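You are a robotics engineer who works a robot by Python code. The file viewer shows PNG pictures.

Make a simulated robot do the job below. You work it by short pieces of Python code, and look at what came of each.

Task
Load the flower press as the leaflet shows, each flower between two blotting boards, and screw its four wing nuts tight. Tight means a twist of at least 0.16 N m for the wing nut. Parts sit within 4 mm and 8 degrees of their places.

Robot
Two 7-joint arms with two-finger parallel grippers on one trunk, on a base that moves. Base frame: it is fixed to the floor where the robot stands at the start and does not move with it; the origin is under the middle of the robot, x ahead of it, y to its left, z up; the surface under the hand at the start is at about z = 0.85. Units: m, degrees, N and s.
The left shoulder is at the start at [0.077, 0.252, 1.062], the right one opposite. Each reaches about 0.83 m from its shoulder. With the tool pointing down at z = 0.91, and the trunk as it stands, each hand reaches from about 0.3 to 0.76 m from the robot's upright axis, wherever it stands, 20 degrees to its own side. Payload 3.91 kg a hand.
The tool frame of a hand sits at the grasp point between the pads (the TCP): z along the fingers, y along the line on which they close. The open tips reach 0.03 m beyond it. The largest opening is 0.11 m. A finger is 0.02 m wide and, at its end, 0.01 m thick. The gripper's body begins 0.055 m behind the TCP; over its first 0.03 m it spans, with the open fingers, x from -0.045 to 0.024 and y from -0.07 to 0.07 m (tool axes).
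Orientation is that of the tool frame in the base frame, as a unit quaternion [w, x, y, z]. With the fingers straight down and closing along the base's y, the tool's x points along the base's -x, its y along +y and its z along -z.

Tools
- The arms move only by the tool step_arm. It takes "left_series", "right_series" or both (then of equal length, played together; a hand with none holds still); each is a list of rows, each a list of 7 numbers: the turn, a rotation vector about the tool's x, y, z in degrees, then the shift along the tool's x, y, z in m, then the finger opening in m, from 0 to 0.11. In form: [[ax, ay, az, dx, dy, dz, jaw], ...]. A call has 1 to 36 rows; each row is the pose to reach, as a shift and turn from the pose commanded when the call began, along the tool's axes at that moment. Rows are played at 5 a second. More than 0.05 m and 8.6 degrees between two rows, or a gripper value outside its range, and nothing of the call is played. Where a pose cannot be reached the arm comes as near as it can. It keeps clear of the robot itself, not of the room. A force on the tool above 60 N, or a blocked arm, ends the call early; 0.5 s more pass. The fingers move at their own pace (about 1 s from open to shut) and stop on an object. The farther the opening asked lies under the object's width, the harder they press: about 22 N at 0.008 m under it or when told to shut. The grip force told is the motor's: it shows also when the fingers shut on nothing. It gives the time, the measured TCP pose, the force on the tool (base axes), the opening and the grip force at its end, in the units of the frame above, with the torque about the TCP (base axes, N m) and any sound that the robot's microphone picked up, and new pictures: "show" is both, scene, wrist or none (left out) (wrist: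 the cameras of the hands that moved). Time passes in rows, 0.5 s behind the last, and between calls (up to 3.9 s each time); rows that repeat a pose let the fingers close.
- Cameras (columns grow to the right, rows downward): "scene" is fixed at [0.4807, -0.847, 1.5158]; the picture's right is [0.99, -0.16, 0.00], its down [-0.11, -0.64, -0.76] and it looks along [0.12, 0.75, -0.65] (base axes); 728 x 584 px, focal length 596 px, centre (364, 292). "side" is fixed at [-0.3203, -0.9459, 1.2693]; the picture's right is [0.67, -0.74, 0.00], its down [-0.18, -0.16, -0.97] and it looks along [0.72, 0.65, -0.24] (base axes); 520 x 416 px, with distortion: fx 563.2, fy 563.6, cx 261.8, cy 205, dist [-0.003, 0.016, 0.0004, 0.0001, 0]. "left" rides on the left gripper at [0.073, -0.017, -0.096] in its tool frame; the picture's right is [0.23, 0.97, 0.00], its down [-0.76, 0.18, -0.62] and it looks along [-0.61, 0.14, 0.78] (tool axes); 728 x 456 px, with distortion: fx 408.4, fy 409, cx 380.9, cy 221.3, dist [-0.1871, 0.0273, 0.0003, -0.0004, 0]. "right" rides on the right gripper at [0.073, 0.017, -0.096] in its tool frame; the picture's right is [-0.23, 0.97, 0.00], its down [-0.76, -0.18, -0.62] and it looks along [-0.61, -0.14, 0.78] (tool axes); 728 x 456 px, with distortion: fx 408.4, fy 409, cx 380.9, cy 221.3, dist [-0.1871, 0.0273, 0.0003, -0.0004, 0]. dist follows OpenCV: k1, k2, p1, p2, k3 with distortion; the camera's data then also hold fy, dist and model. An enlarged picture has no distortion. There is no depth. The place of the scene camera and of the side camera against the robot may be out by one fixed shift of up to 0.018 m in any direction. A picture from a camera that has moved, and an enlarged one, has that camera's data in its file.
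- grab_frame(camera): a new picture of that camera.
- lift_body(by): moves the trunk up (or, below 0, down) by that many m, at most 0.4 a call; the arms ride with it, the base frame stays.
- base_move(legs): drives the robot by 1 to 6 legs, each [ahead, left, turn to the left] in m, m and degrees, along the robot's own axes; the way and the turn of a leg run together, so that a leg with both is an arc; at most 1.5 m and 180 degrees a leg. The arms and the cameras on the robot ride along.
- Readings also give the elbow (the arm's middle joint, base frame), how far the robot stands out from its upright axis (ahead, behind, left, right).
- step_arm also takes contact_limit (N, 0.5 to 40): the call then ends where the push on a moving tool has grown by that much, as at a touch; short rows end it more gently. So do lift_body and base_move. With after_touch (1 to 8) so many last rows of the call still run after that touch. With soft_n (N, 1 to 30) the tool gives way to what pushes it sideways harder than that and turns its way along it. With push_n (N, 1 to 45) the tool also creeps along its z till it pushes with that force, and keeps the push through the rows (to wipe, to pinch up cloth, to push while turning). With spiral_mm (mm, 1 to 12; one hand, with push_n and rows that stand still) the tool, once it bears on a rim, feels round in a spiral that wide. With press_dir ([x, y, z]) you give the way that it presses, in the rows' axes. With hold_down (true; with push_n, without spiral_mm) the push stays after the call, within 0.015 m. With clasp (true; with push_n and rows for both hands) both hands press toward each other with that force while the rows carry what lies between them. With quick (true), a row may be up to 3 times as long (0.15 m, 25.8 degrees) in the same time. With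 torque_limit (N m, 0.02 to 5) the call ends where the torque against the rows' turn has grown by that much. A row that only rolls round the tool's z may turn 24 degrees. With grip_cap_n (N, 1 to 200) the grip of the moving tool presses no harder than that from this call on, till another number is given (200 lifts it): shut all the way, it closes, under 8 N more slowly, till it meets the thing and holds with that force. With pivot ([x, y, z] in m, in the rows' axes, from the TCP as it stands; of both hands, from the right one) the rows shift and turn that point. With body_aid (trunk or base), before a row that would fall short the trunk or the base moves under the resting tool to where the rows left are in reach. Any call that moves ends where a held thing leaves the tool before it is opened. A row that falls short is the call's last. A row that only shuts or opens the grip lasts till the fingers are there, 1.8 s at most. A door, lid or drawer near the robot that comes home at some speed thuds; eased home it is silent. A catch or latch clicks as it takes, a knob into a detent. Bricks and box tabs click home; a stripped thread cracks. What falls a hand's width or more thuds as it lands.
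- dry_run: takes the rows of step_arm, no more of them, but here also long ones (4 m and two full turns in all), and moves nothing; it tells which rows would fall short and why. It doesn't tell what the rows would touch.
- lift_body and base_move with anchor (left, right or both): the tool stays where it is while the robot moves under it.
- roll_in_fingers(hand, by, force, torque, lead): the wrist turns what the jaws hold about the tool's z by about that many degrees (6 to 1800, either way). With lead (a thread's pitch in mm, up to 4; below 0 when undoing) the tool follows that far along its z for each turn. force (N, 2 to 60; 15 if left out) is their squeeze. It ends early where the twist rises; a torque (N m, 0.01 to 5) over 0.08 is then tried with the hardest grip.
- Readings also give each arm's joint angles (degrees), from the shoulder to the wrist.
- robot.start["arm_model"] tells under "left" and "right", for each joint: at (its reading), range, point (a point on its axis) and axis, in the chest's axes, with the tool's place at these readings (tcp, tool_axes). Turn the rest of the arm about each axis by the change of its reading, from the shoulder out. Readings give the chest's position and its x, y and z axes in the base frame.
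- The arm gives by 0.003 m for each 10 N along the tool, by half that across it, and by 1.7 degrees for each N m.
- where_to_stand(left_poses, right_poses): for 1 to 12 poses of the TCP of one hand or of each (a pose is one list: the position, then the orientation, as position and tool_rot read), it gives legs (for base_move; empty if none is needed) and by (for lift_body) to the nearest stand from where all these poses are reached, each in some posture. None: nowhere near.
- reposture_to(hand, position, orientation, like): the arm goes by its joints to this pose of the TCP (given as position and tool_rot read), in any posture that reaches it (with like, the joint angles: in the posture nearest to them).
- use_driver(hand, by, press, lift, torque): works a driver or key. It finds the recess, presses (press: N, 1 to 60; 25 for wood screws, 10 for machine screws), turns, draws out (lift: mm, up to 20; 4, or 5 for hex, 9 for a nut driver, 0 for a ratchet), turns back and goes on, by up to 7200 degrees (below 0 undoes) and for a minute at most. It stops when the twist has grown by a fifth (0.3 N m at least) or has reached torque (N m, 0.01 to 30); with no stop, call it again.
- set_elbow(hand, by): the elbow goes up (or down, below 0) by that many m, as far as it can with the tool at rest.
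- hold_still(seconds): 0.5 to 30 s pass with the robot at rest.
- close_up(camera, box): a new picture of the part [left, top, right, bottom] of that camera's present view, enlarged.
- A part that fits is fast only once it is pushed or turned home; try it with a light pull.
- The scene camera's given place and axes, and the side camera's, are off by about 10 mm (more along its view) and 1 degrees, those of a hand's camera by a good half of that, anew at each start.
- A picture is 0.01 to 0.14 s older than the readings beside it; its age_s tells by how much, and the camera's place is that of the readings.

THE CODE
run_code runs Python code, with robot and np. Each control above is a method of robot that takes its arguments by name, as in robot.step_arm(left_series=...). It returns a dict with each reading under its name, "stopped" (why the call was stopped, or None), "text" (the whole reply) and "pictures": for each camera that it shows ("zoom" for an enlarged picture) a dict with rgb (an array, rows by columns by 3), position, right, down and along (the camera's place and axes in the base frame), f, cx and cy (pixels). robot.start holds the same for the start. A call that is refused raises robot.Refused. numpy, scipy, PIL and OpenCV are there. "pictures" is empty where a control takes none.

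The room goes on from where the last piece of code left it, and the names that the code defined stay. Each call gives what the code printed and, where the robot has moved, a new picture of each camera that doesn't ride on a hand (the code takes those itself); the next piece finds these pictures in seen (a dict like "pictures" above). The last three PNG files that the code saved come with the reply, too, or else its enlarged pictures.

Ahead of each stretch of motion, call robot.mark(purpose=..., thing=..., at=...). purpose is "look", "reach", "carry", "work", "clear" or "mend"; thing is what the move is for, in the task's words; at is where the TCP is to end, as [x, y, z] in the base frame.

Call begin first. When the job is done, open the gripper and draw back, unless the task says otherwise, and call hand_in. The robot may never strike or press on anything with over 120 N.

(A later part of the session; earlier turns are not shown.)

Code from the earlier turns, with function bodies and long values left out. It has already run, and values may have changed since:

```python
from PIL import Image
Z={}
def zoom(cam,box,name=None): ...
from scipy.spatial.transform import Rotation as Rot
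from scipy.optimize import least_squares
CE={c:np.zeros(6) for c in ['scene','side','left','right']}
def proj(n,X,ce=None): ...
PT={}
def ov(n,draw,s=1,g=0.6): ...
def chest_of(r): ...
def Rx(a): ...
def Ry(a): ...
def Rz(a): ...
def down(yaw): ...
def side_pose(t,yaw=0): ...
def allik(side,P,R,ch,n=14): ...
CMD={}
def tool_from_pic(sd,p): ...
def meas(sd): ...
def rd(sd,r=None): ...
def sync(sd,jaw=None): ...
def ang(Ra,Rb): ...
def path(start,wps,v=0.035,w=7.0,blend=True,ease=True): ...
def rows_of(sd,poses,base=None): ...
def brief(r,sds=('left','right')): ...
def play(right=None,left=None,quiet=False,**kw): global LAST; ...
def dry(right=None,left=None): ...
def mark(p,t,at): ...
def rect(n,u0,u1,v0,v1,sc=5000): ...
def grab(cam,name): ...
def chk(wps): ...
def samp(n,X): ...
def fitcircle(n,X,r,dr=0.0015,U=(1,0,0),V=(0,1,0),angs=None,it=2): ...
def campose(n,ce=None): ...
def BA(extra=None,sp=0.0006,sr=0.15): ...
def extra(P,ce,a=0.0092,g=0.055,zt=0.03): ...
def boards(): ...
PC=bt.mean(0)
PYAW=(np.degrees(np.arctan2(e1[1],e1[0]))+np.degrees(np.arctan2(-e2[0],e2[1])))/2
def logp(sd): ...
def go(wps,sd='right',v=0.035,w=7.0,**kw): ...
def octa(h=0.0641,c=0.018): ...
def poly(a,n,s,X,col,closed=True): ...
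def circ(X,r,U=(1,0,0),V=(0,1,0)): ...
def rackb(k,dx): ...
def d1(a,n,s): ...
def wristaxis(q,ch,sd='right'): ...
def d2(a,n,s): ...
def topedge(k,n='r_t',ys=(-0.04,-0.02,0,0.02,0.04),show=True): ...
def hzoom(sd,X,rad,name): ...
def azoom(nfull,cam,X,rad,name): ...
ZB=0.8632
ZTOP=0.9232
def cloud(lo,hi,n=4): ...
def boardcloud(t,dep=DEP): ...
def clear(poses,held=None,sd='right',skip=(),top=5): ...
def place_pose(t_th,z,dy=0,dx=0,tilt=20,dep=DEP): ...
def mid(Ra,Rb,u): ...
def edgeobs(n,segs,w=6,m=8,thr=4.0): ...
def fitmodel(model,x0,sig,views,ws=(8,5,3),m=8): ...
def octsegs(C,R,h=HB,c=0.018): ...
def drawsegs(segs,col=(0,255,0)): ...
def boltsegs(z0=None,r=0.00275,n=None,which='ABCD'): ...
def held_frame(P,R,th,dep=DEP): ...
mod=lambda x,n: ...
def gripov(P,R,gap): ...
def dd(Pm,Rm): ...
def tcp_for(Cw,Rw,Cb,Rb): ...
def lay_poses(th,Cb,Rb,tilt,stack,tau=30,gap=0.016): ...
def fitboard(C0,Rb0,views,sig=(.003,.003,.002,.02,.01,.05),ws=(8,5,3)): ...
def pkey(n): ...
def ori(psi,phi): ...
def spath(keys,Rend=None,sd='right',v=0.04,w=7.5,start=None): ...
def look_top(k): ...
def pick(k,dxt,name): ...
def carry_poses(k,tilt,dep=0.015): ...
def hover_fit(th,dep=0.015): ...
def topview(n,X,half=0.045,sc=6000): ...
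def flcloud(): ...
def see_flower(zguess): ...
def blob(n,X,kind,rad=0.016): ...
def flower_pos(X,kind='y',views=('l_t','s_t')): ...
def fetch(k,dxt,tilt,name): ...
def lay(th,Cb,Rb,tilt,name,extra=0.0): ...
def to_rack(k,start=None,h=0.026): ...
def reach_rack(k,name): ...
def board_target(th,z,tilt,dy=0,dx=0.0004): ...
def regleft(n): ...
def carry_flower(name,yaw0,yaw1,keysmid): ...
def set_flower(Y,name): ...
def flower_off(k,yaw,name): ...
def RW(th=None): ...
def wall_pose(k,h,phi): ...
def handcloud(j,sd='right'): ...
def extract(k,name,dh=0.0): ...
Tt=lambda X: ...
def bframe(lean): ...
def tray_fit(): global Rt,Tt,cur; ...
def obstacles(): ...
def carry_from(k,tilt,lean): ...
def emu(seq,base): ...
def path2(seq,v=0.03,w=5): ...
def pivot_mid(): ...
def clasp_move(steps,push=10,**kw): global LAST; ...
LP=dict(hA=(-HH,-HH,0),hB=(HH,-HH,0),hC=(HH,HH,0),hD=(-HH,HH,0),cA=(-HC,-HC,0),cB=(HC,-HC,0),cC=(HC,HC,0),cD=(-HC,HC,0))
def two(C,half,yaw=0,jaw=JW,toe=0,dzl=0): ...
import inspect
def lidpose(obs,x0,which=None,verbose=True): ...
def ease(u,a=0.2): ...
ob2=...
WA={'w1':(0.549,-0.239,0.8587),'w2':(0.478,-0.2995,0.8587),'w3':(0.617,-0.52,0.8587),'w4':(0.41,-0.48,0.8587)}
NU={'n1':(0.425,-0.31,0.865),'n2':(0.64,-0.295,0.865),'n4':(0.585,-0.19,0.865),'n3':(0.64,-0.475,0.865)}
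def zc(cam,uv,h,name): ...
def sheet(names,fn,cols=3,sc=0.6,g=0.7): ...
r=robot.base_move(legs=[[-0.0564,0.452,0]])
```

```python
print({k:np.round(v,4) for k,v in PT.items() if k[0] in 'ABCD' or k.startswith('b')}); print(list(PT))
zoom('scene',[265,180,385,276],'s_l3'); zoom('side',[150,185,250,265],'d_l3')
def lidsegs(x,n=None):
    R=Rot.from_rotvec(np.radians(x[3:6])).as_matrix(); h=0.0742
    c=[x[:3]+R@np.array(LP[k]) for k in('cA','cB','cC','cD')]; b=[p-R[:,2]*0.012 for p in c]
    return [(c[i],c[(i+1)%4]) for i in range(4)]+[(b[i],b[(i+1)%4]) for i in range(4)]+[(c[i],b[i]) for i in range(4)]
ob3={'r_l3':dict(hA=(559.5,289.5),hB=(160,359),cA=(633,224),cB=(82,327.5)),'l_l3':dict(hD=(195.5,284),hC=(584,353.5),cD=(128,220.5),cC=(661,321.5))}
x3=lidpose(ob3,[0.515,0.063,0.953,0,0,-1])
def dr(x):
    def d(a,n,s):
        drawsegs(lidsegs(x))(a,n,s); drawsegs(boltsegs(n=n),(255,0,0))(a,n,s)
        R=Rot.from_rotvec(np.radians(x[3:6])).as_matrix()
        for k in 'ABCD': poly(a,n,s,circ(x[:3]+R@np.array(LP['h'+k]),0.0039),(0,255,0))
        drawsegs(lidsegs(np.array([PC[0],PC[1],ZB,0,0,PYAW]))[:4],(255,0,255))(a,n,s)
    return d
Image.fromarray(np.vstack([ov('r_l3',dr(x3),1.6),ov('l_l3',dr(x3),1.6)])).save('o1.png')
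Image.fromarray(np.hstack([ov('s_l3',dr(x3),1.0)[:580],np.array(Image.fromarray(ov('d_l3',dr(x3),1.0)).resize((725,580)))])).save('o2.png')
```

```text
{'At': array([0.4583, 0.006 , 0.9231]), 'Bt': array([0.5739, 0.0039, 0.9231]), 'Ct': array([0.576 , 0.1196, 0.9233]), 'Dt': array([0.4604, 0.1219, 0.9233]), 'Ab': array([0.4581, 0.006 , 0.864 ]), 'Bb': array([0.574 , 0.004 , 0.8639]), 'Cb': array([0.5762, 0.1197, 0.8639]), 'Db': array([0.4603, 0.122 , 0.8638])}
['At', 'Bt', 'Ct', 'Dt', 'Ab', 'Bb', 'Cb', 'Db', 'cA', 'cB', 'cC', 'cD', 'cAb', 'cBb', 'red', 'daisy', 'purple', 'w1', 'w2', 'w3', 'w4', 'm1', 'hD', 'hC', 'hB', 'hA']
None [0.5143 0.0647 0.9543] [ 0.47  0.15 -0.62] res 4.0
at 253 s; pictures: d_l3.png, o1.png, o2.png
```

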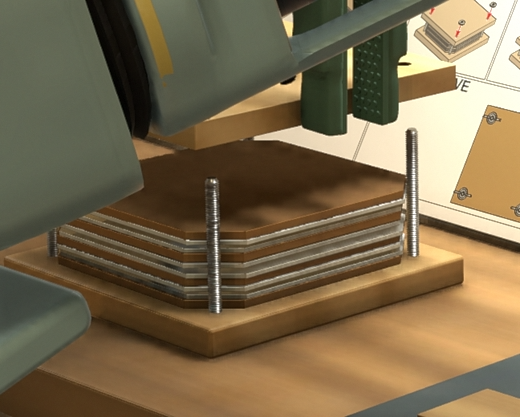

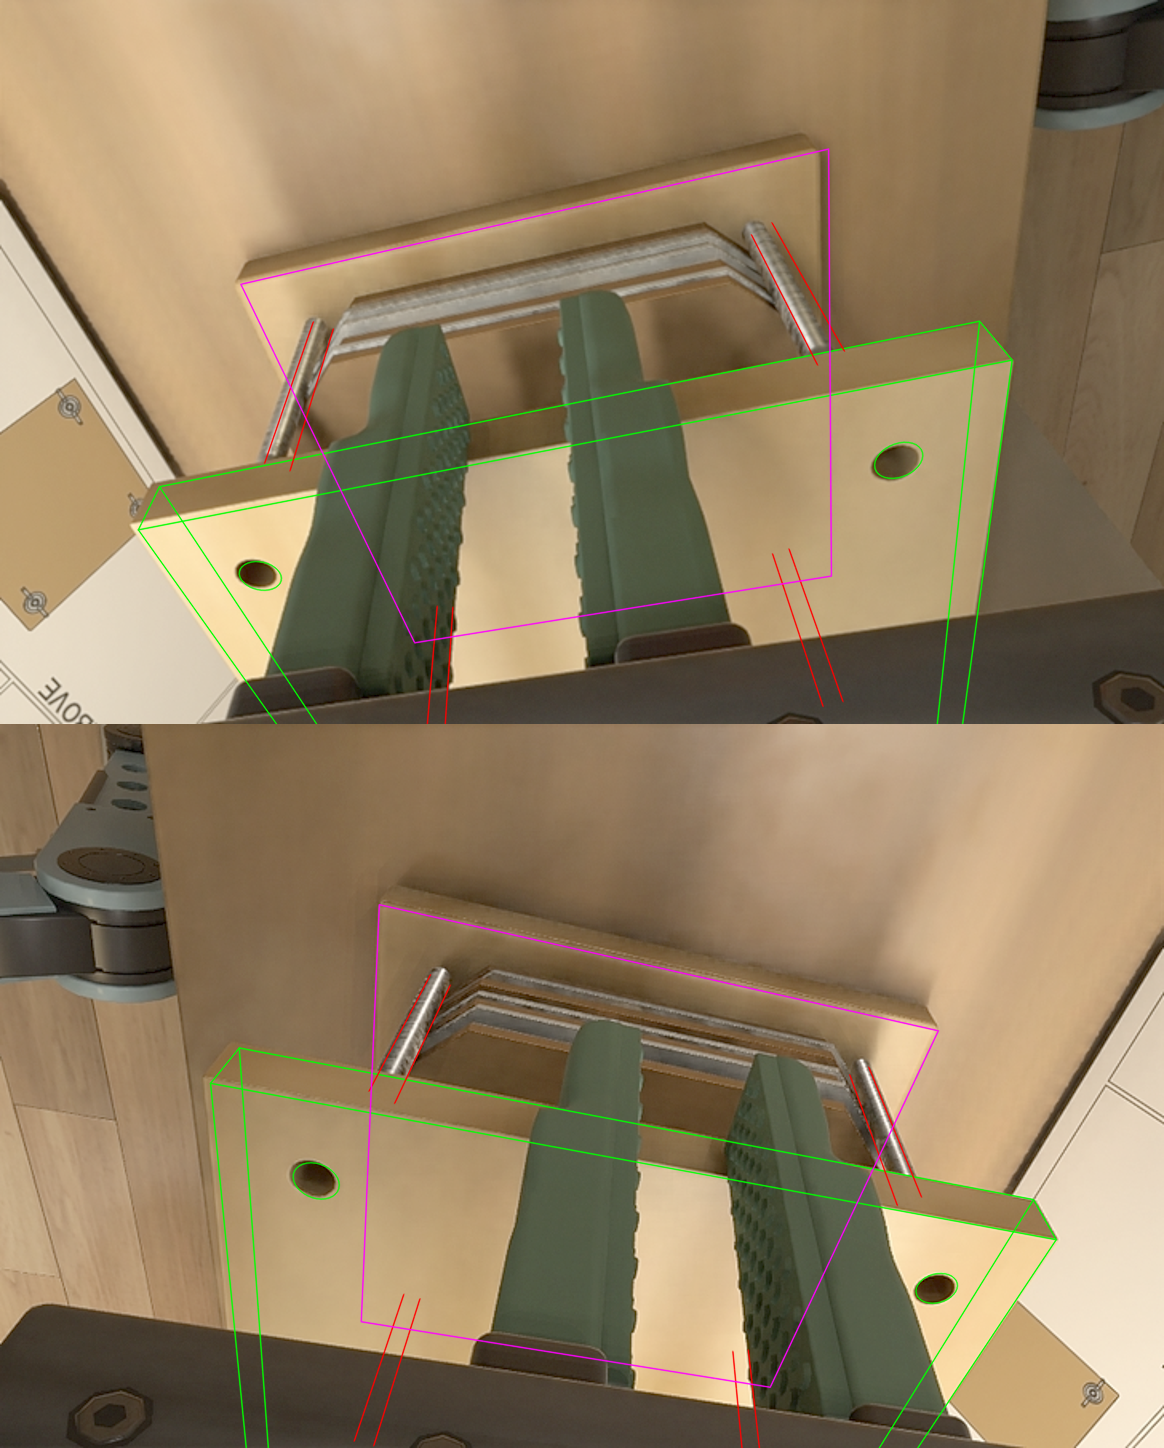

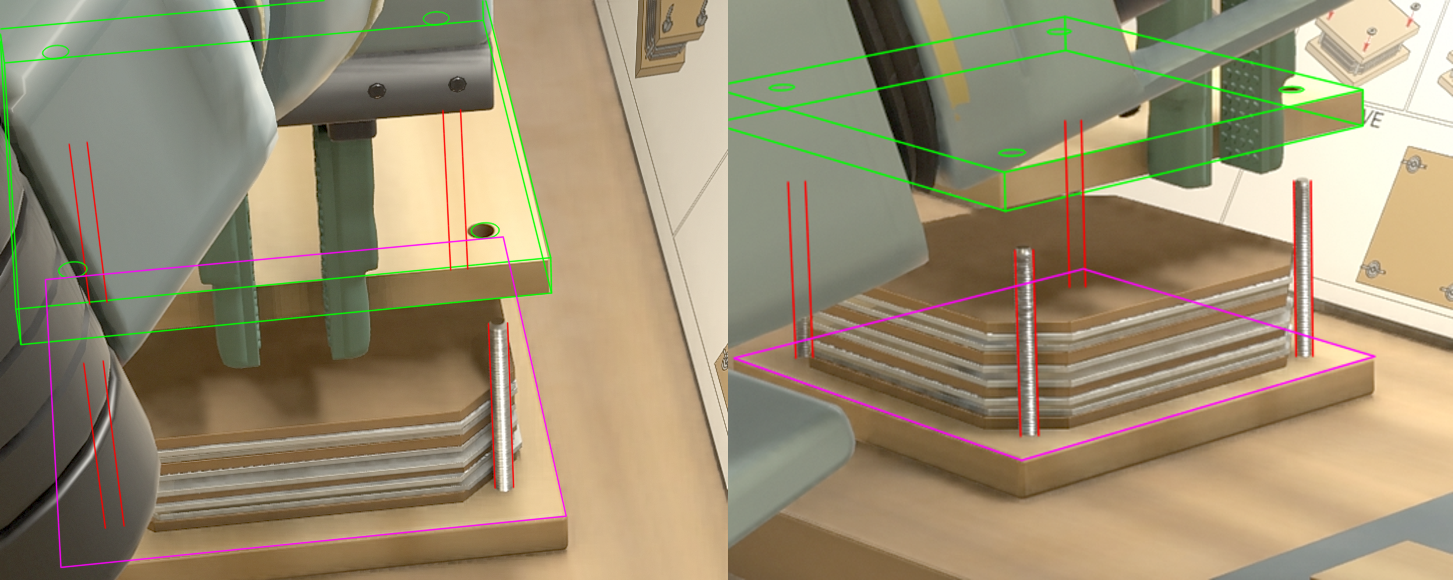

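```python
def sub(a,b,u0,u1): return (a+(b-a)*u0,a+(b-a)*u1)
def ring(X,r,R=np.eye(3),a0=0,a1=360,st=30):
    t=np.radians(np.arange(a0,a1+1,st)); rr=r/np.cos(np.radians(st/2))**0.6; p=[X+R@np.array([rr*np.cos(a),rr*np.sin(a),0]) for a in t]; return list(zip(p[:-1],p[1:]))
def jointfit(model,x0,sig,views,csig,ws=(8,5,3),m=6):
    nx=len(x0); x0=np.array(x0,float); sig=np.array(sig,float)
    for n in views: campose(n)
    keys=[Z[n]['_k'] for n in views]; assert len(set(keys))==len(keys),keys
    old={k:CE.get(k) for k in keys}; b={k:(old[k] if old[k] is not None else np.zeros(6)) for k in keys}
    S=np.concatenate([sig]+[np.array([csig[n][0]]*3+[np.radians(csig[n][1])]*3) for n in views]); x=np.concatenate([x0,np.zeros(6*len(views))]); X0=x.copy()
    def setc(xx):
        for i,k in enumerate(keys): CE[k]=b[k]+xx[nx+6*i:nx+6*i+6]
    for w in ws:
        setc(x); ob={n:edgeobs(n,model(x[:nx],n),w,m) for n in views}
        def res(xx):
            setc(xx); r=[]
            for n,o in ob.items():
                sg=np.array(model(xx[:nx],n)); si=np.array([k[0] for k in o]); u=np.array([k[1] for k in o])[:,None]
                X=sg[si,0]*(1-u)+sg[si,1]*u
                e=((proj(n,X)-np.array([k[2] for k in o]))*np.array([k[3] for k in o])).sum(1)/0.8
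                r.append(np.sign(e)*1.5*np.sqrt(np.log1p((e/1.5)**2)))
            return np.concatenate([(xx-X0)/S]+r)
        s=least_squares(res,x,x_scale=S); x=s.x
    setc(x); cov=np.linalg.inv(s.jac.T@s.jac)
    print('n',len(s.fun)-len(x),'med',np.round(np.median(np.abs(s.fun[len(x):]))*0.8,2),'sd',np.round(np.sqrt(np.diag(cov))[:nx]/sig,3))
    for i,n in enumerate(views): e=x[nx+6*i:nx+6*i+6]; print('  ',n,np.round(e[:3]*1e3,1),np.round(np.degrees(e[3:]),2))
    return x[:nx]
def lidmodel(zb):
  def model(x,n):
    R=Rot.from_rotvec(np.radians(x[3:6])).as_matrix(); hs=x[6]/0.0742
    c={k:x[:3]+R@np.array(LP['c'+k])*hs for k in 'ABCD'}; b={k:c[k]-R[:,2]*0.012 for k in c}; h={k:x[:3]+R@np.array(LP['h'+k]) for k in c}
    C={k:np.array([PC[0],PC[1],ZB])+Rz(PYAW)@np.array(LP['c'+k])*hs for k in c}; Bb={k:C[k]-[0,0,0.012] for k in c}
    def bolt(k,z1): return [sub(p,q,0,(z1-ZB)/(ZTOP-ZB)) for p,q in boltsegs(r=x[8],n=n,which=k)]
    S=[]
    if n[0] in 'rl':
        p,q,p2,q2=('A','B','D','C') if n[0]=='r' else ('D','C','A','B')
        for e in(c,b): S+=[sub(e[p],e[q],0,0.15),sub(e[p],e[q],0.15,0.32),sub(e[p],e[q],0.82,1)]
        S+=[sub(c[p],c[p2],0,0.3),sub(c[q],c[q2],0,0.2)]+ring(h[p],x[7],R,st=60)+ring(h[q],x[7],R,st=60)
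        S+=[sub(C[p],C[q],0,0.5),sub(C[p],C[q],0.5,1),sub(Bb[p],Bb[q],0,0.5),sub(Bb[p],Bb[q],0.5,1),sub(C[p],C[p2],0,0.3),sub(C[q],C[q2],0,0.15)]+bolt(p,zb)+bolt(q,zb)
    elif n[0]=='s':
        for e in(c,b): S+=[sub(e['A'],e['B'],0.46,0.56),sub(e['A'],e['B'],0.7,1)]
        S+=[sub(c['B'],c['C'],0,0.4),sub(c['B'],c['C'],0.4,0.8),(c['B'],b['B'])]+ring(h['B'],x[7],R,st=60)+bolt('B',ZTOP)+[sub(C['A'],C['B'],0.2,1),sub(Bb['A'],Bb['B'],0.2,1),sub(C['B'],C['C'],0,0.5),(C['B'],Bb['B'])]
    else:
        for e in(c,b): S+=[sub(e['A'],e['B'],0.0,0.35),sub(e['A'],e['B'],0.8,1)]
        S+=[(c['A'],b['A']),(c['B'],b['B']),sub(b['A'],b['D'],0,0.25)]+bolt('A',ZTOP)+bolt('B',ZTOP)+[sub(C['A'],C['B'],0,1),sub(Bb['A'],Bb['B'],0,1),sub(C['A'],C['D'],0,0.5),(C['B'],Bb['B']),(C['A'],Bb['A'])]
    return S
  return model
for n in ['r_l3','l_l3','s_l3','d_l3']: campose(n); print(Z[n]['_k'])
```

```text
('r', 0.4969, -0.0949, 1.0663)
('l', 0.5017, 0.2202, 1.0765)
('s', 0.4807, -0.847, 1.5158)
('d', -0.3203, -0.9459, 1.2693)
at 253 s; pictures: none, as the robot has not moved
```

```python
V=['r_l3','l_l3','s_l3','d_l3']; cs={'r_l3':(0.002,0.5),'l_l3':(0.002,0.5),'s_l3':(0.0005,0.03),'d_l3':(0.0005,0.03)}
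xj=jointfit(lidmodel(0.914),[*x3,0.0742,0.0037,0.0025],[0.003]*3+[1]*3+[0.0005,0.0005,0.0004],V,cs,ws=(8,5,3,2))
print(np.round(xj,4)); print('offset mm',np.round((xj[:2]-np.array(PC[:2]))*1e3,2),'yaw',xj[5]-PYAW)
def drm(model,x): return lambda a,n,s: drawsegs(model(x,n))(a,n,s)
Image.fromarray(np.vstack([ov('r_l3',drm(lidmodel(0.914),xj),1.6),ov('l_l3',drm(lidmodel(0.914),xj),1.6)])).save('o1.png')
Image.fromarray(np.hstack([ov('s_l3',drm(lidmodel(0.914),xj),1.0)[:580],np.array(Image.fromarray(ov('d_l3',drm(lidmodel(0.914),xj),1.0)).resize((725,580)))])).save('o2.png')
for n in('s_l3','d_l3'): CE.pop(Z[n]['_k'])
```

```text
n 566 med 0.28 sd [0.024 0.046 0.047 0.109 0.048 0.042 0.057 0.044 0.089]
   r_l3 [ 1.9  0.7 -1.2] [ 0.1   0.02 -0.02]
   l_l3 [ 0.6  1.5 -0.9] [ 0.05 -0.22  0.2 ]
   s_l3 [-0.3 -0.3 -0.1] [ 0.02  0.   -0.01]
   d_l3 [-0.3 -0.2 -0.5] [ 0.02 -0.01  0.01]
[ 0.5134  0.0646  0.9561  0.8314  0.125  -1.218   0.0746  0.0039  0.0006]
offset mm [-3.75  1.7 ] yaw -0.14572516439347272
at 253 s; pictures: o1.png, o2.png
```

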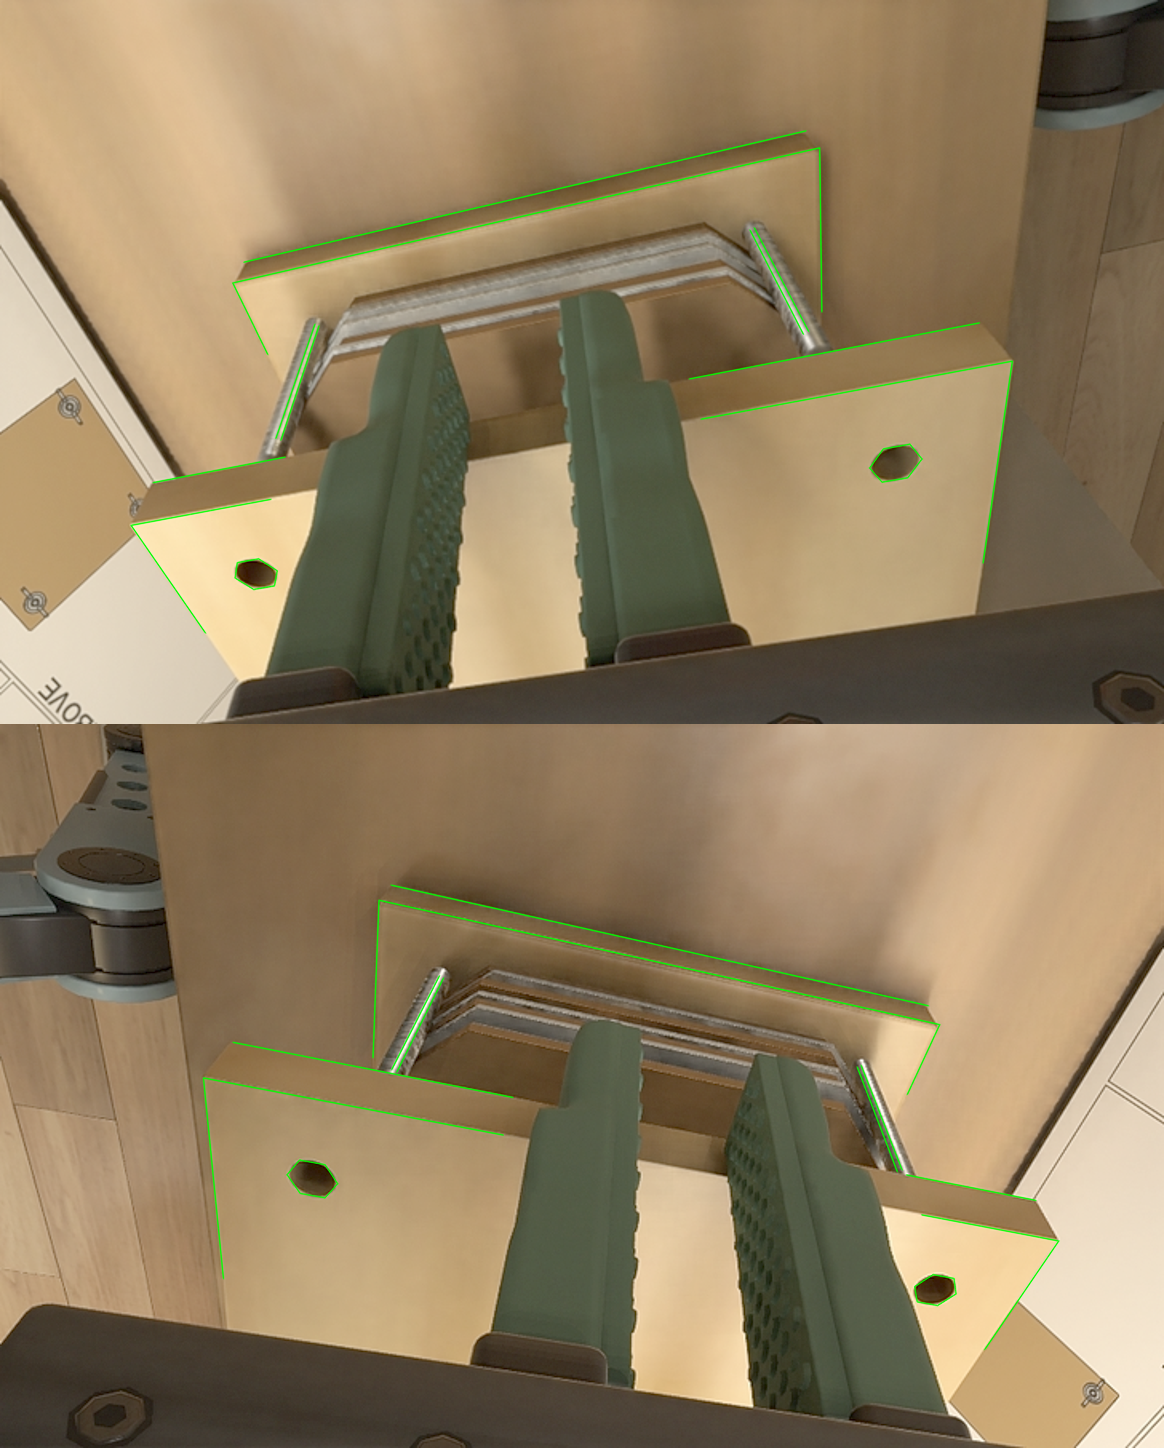

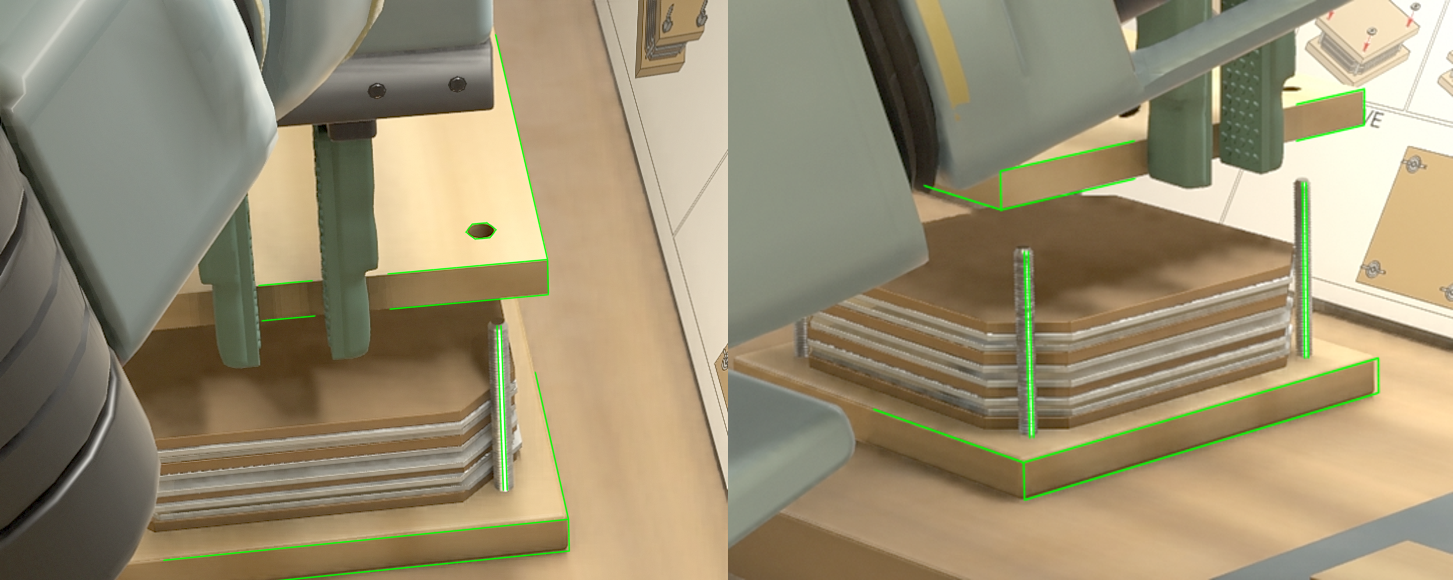

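```python
src=inspect.getsource(lidmodel).replace("Rz(PYAW)@np.array(LP['c'+k])*hs","Rz(PYAW)@np.array(LP['c'+k])*x[9]/0.0742")
exec(src)
def lidfit(tag,x0,zb,V=None):
    V=V or [p+'_'+tag for p in 'rlsd']; cs={n:((0.002,0.5) if n[0] in 'rl' else (0.0005,0.03)) for n in V}
    xj=jointfit(lidmodel(zb),[*x0[:6],0.0744,0.0039,0.0027,0.0744],[0.003]*3+[1]*3+[0.0005,0.0005,0.000005,0.0005],V,cs,ws=(5,3,2,2))
    print(np.round(xj,4)); print('offset mm',np.round((xj[:2]-np.array(PC[:2]))*1e3,2),'yaw',round(xj[5]-PYAW,2))
    Image.fromarray(np.vstack([ov(n,drm(lidmodel(zb),xj),1.6) for n in V if n[0] in 'rl'])).save('o1.png')
    fx=[n for n in V if n[0] in 'sd']
    if fx: Image.fromarray(np.hstack([np.array(Image.fromarray(ov(n,drm(lidmodel(zb),xj),1.0)).resize((725,580))) for n in fx])).save('o2.png')
    for n in fx: CE.pop(Z[n]['_k'])
    return xj
xj=lidfit('l3',xj,0.914)
```

```text
n 559 med 0.26 sd [0.025 0.047 0.05  0.118 0.049 0.042 0.067 0.044 0.992 0.102]
   r_l3 [-0.5 -2.   0.1] [-0.52  0.12  0.09]
   l_l3 [-0.4  1.1  0.2] [ 0.27  0.11 -0.07]
   s_l3 [-0.1 -0.1 -0.4] [-0.    0.    0.01]
   d_l3 [ 0.  -0.1  0.2] [ 0.01  0.   -0.01]
[ 0.5135  0.0641  0.9559  0.9509  0.2347 -1.1612  0.0747  0.0039  0.0027  0.0744]
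offset mm [-3.67  1.17] yaw -0.09
at 253 s; pictures: o1.png, o2.png
```

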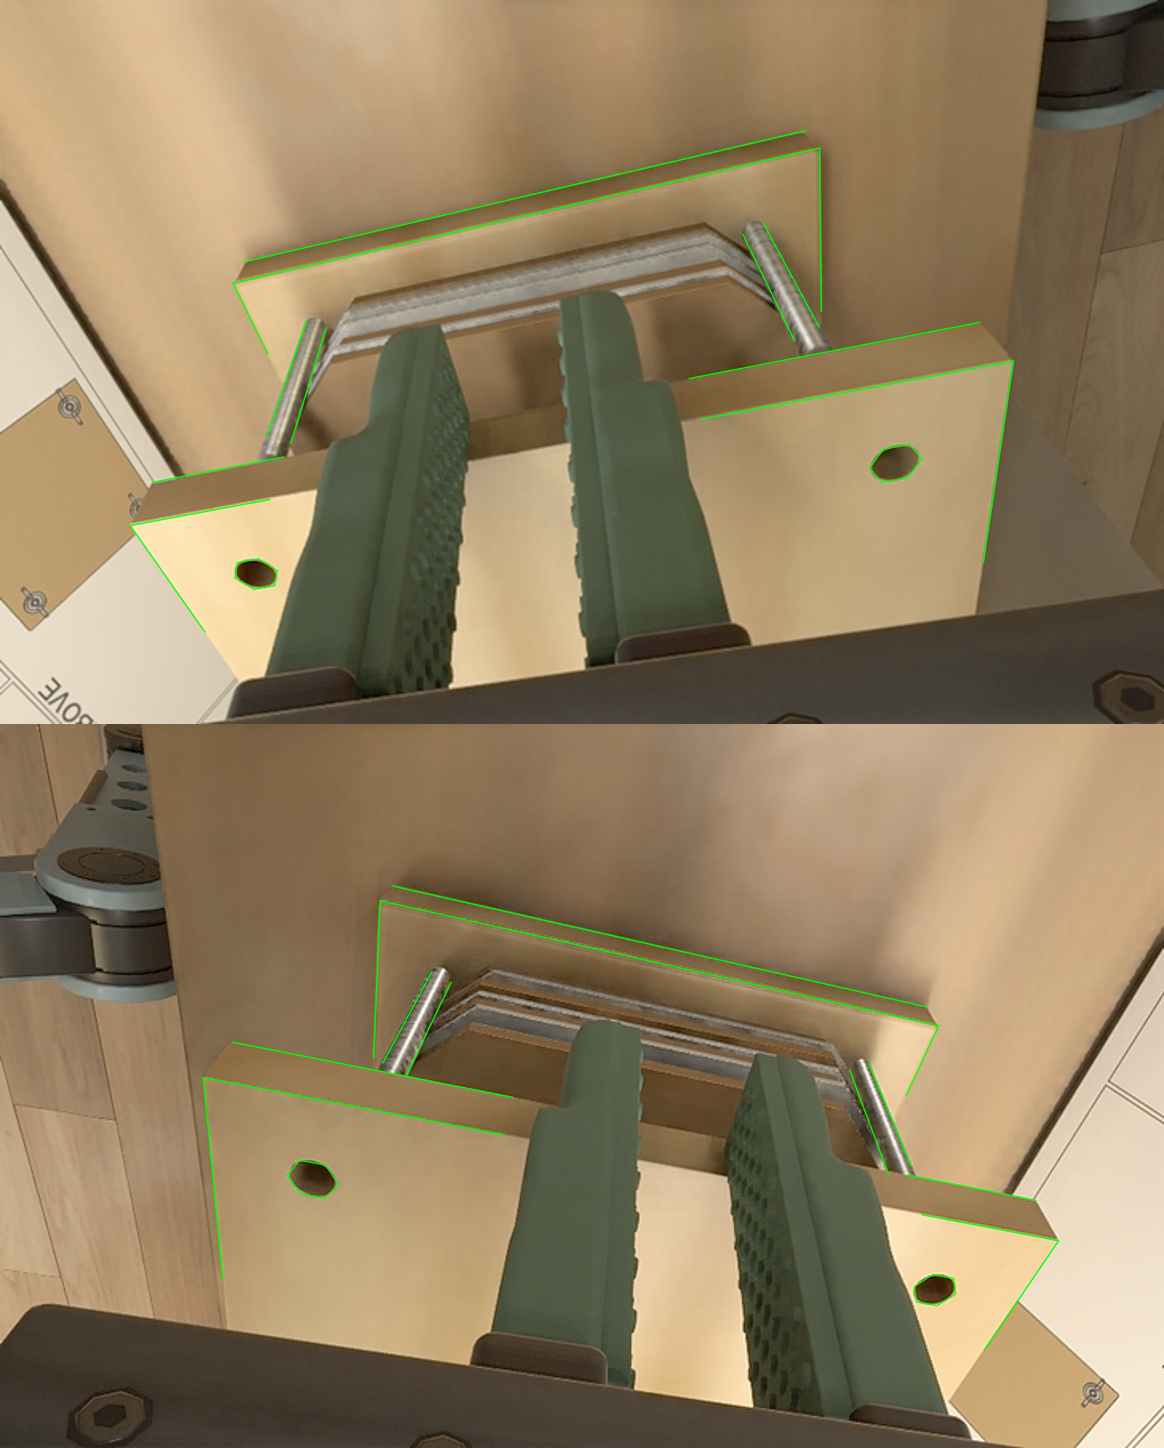

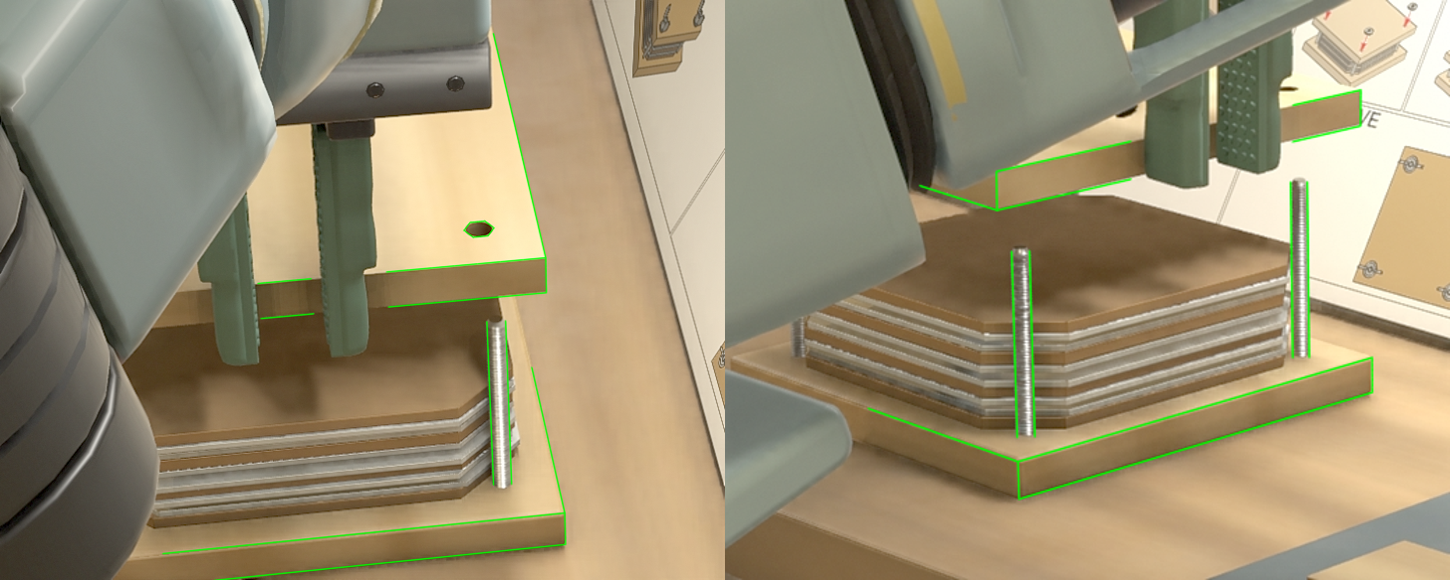

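```python
for sd in CMD: CMD[sd][0]=CMD[sd][0]+np.array([0.0343-0.092,0.0281+0.4213,0])
d=np.array([0.0036,-0.0010,-0.0175]); w=np.array([-0.8,-0.2,0.1])
s=ease(np.arange(1,8)/7,0.3)
mark('carry','lid',[0.517,-0.022,0.955])
r=clasp_move([(d*a,w*a) for a in s],push=24)
zoom('right',[170,30,640,330],'r_l4'); zoom('left',[120,30,590,330],'l_l4'); zoom('scene',[265,180,385,276],'s_l4'); zoom('side',[150,185,250,265],'d_l4')
x4=lidpose({'r_l4':ob3['r_l3'],'l_l4':ob3['l_l3']},xj[:6])
for a,b in(('r_l4','r_l3'),('l_l4','l_l3')):
    campose(a); CE[Z[a]['_k']]=CE[Z[b]['_k']]*0.5
x4=lidpose({'r_l4':ob3['r_l3'],'l_l4':ob3['l_l3']},xj[:6])
xk=lidfit('l4',x4,0.897)
```

```text
t 254.6 stopped: None
  left [0.522, 0.1484, 0.9592] [-0.005, 0.713, 0.702, 0.006] F [0.9, 23.6, 0.3] M [0.53, 0.0, -0.1] gap 0.0181 0.1 q [126.1, 29.6, -77.7, 102.9, 95.9, -103.8, -17.1] el [0.4077, 0.4251, 1.0772]
  right [0.5181, -0.0215, 0.9547] [0.003, -0.699, 0.715, 0.004] F [-0.1, -24.9, -1.4] M [-0.6, 0.02, 0.08] gap 0.0188 0.1 q [140.4, 21.7, -96.1, 98.9, 106.4, -87.6, -12.2] el [0.4203, -0.3134, 1.148]
   ["left joints allow a turn about the tool's z of: [150.0, -190.0]", "right joints allow a turn about the tool's z of: [200.0, -160.0]", 'stops so far: 1']
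None [0.5188 0.063  0.937 ] [ 0.01 -0.13 -1.02] res 2.9
None [0.5183 0.0627 0.9376] [ 0.22 -0.15 -1.3 ] res 3.4
n 557 med 0.26 sd [0.024 0.044 0.044 0.107 0.048 0.04  0.066 0.044 0.992 0.1  ]
   r_l4 [ 0.5  1.6 -0.5] [ 0.25  0.02 -0.08]
   l_l4 [-1.4  1.7 -1.4] [ 0.38  0.14 -0.03]
   s_l4 [ 0.1 -0.  -0.3] [-0.01  0.    0.  ]
   d_l4 [ 0.1 -0.2  0.3] [ 0.02  0.01 -0.  ]
[ 0.5178  0.0631  0.9392  0.5438  0.0932 -1.0641  0.0746  0.0039  0.0027  0.0746]
offset mm [0.63 0.17] yaw 0.01
at 255 s; pictures: scene, side, d_l4.png, o1.png, o2.png
```

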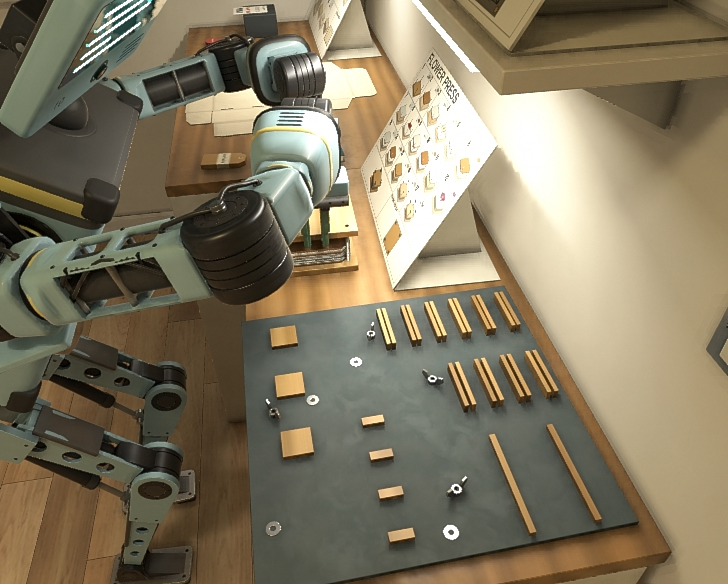

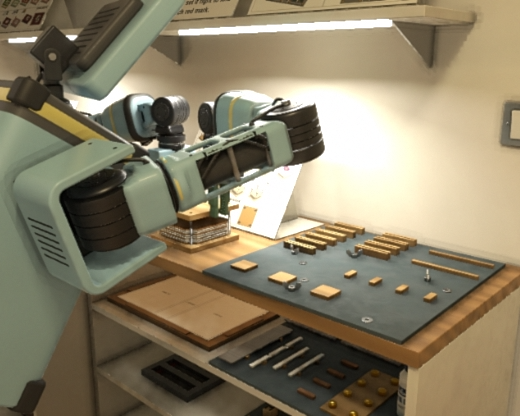

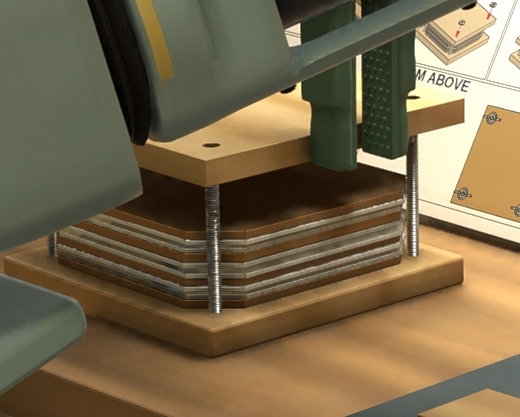

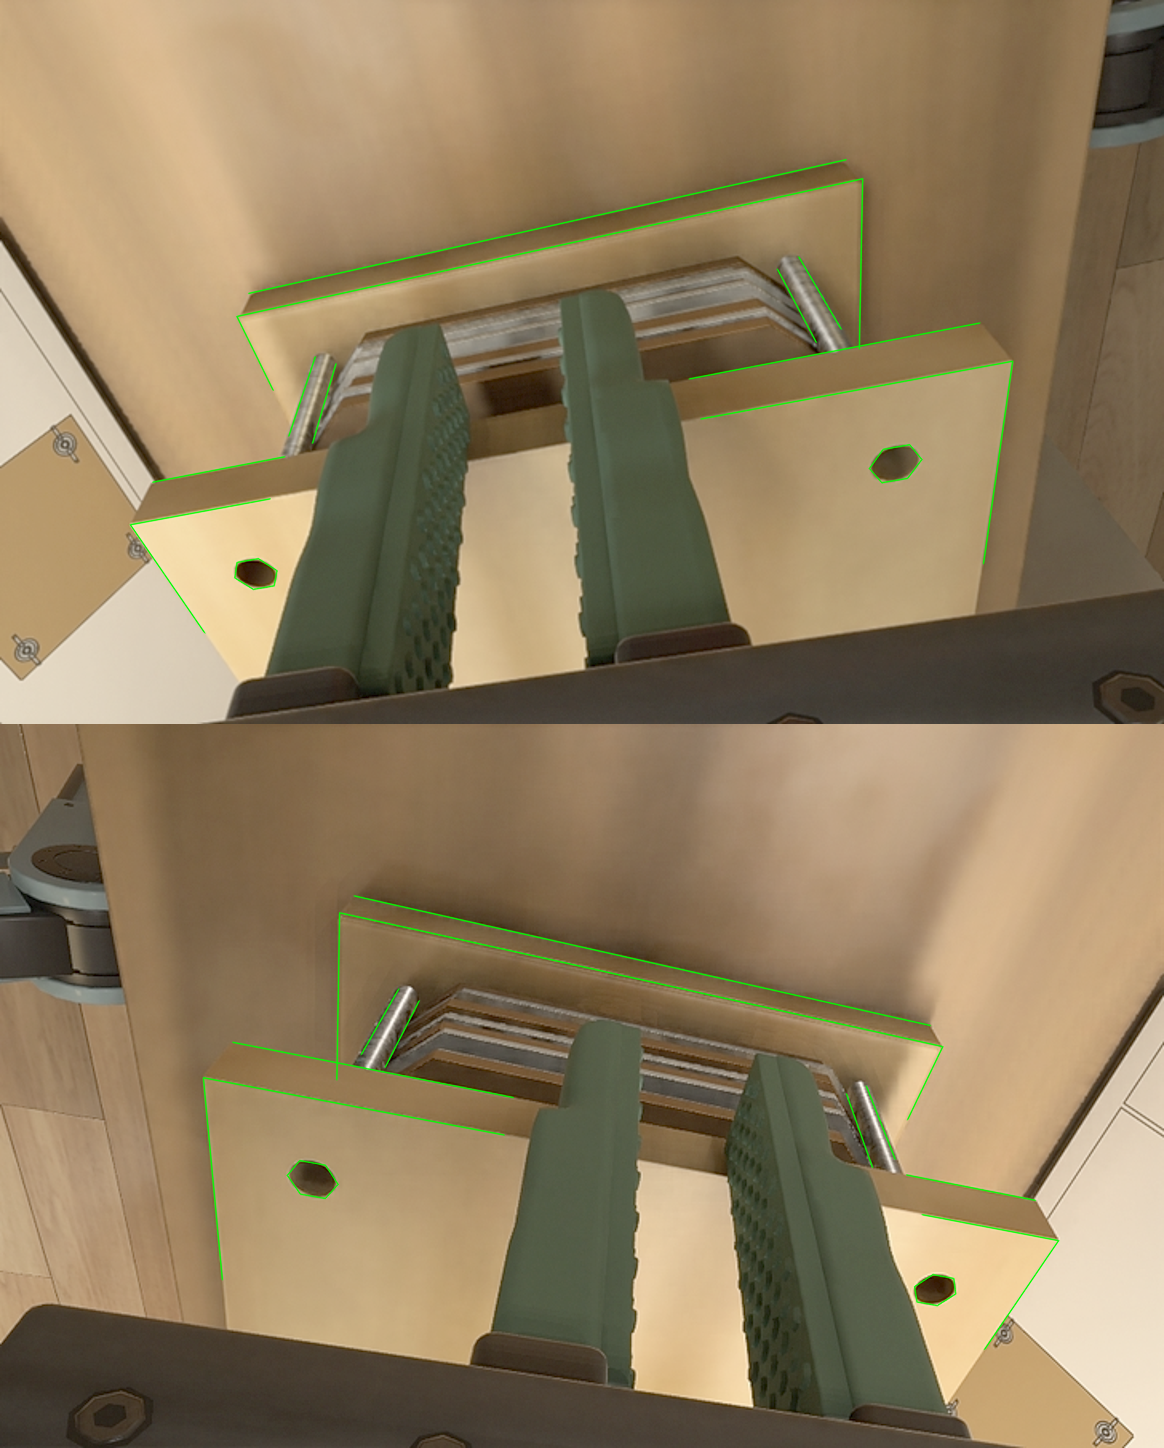

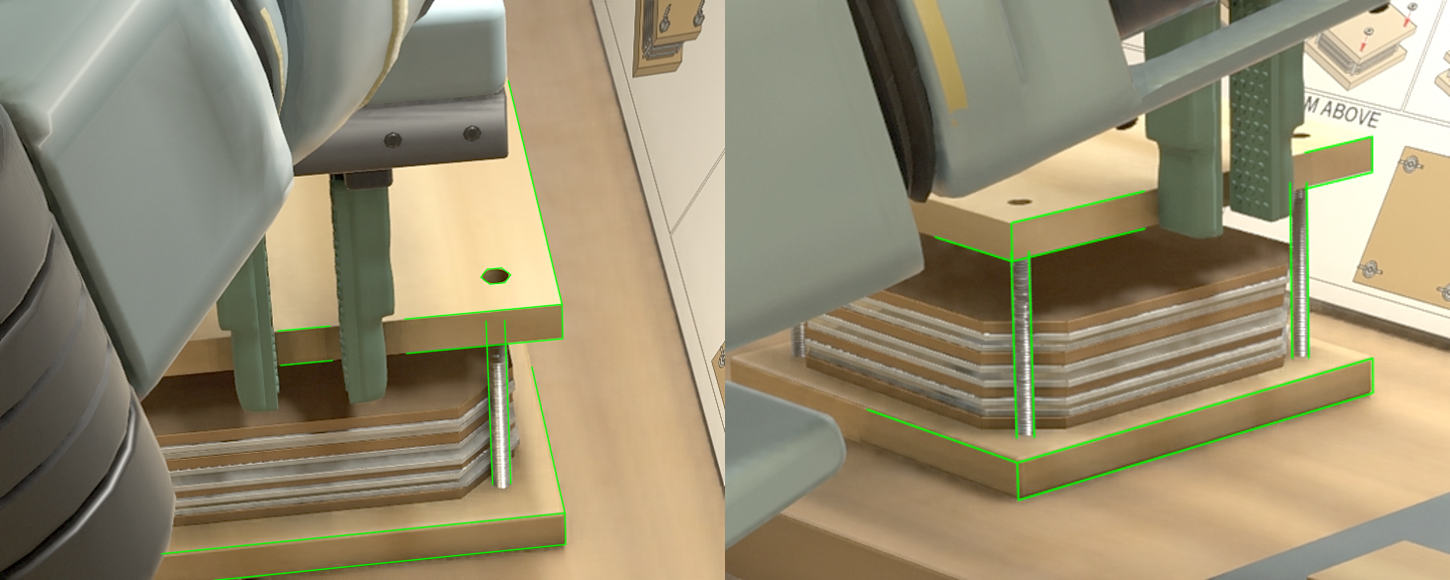

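```python
zs=[0.0015,0.003,0.0045,0.006,0.008,0.010,0.0125,0.015,0.0175,0.020,0.0225,0.025,0.027,0.0285,0.0295]
steps=[(np.array([-0.0005*min(1,z/0.003),-0.0002*min(1,z/0.003),-z]),np.array([-0.3,0,0])*min(1,z/0.003)) for z in zs]
mark('carry','lid',[0.5176,-0.0217,0.9255])
try:
    r=clasp_move(steps,push=24,contact_limit=5)
except robot.Refused as e: print('refused',e)
zoom('right',[170,30,640,330],'r_l5'); zoom('left',[120,30,590,330],'l_l5'); zoom('scene',[265,180,385,276],'s_l5'); zoom('side',[150,185,250,265],'d_l5')
sheet(['r_l5','l_l5','s_l5','d_l5'],'sh.png',2,1.0)
```

```text
t 257.8 stopped: None
  left [0.5196, 0.1484, 0.9315] [-0.002, 0.711, 0.703, 0.003] F [1.7, 24.9, 3.0] M [0.51, 0.02, -0.2] gap 0.0181 0.1 q [123.1, 30.5, -78.8, 104.6, 93.0, -101.3, -16.7] el [0.4056, 0.4271, 1.0601]
  right [0.5185, -0.0214, 0.9282] [0.002, -0.698, 0.716, 0.002] F [1.3, -23.6, 2.7] M [-0.57, 0.03, 0.09] gap 0.0188 0.1 q [137.9, 21.9, -97.4, 100.3, 103.6, -85.6, -11.1] el [0.4218, -0.3177, 1.1333]
   ["left joints allow a turn about the tool's z of: [150.0, -190.0]", "right joints allow a turn about the tool's z of: [200.0, -160.0]", 'stops so far: 1']
at 258 s; pictures: scene, side, s_l5.png, d_l5.png, sh.png
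```

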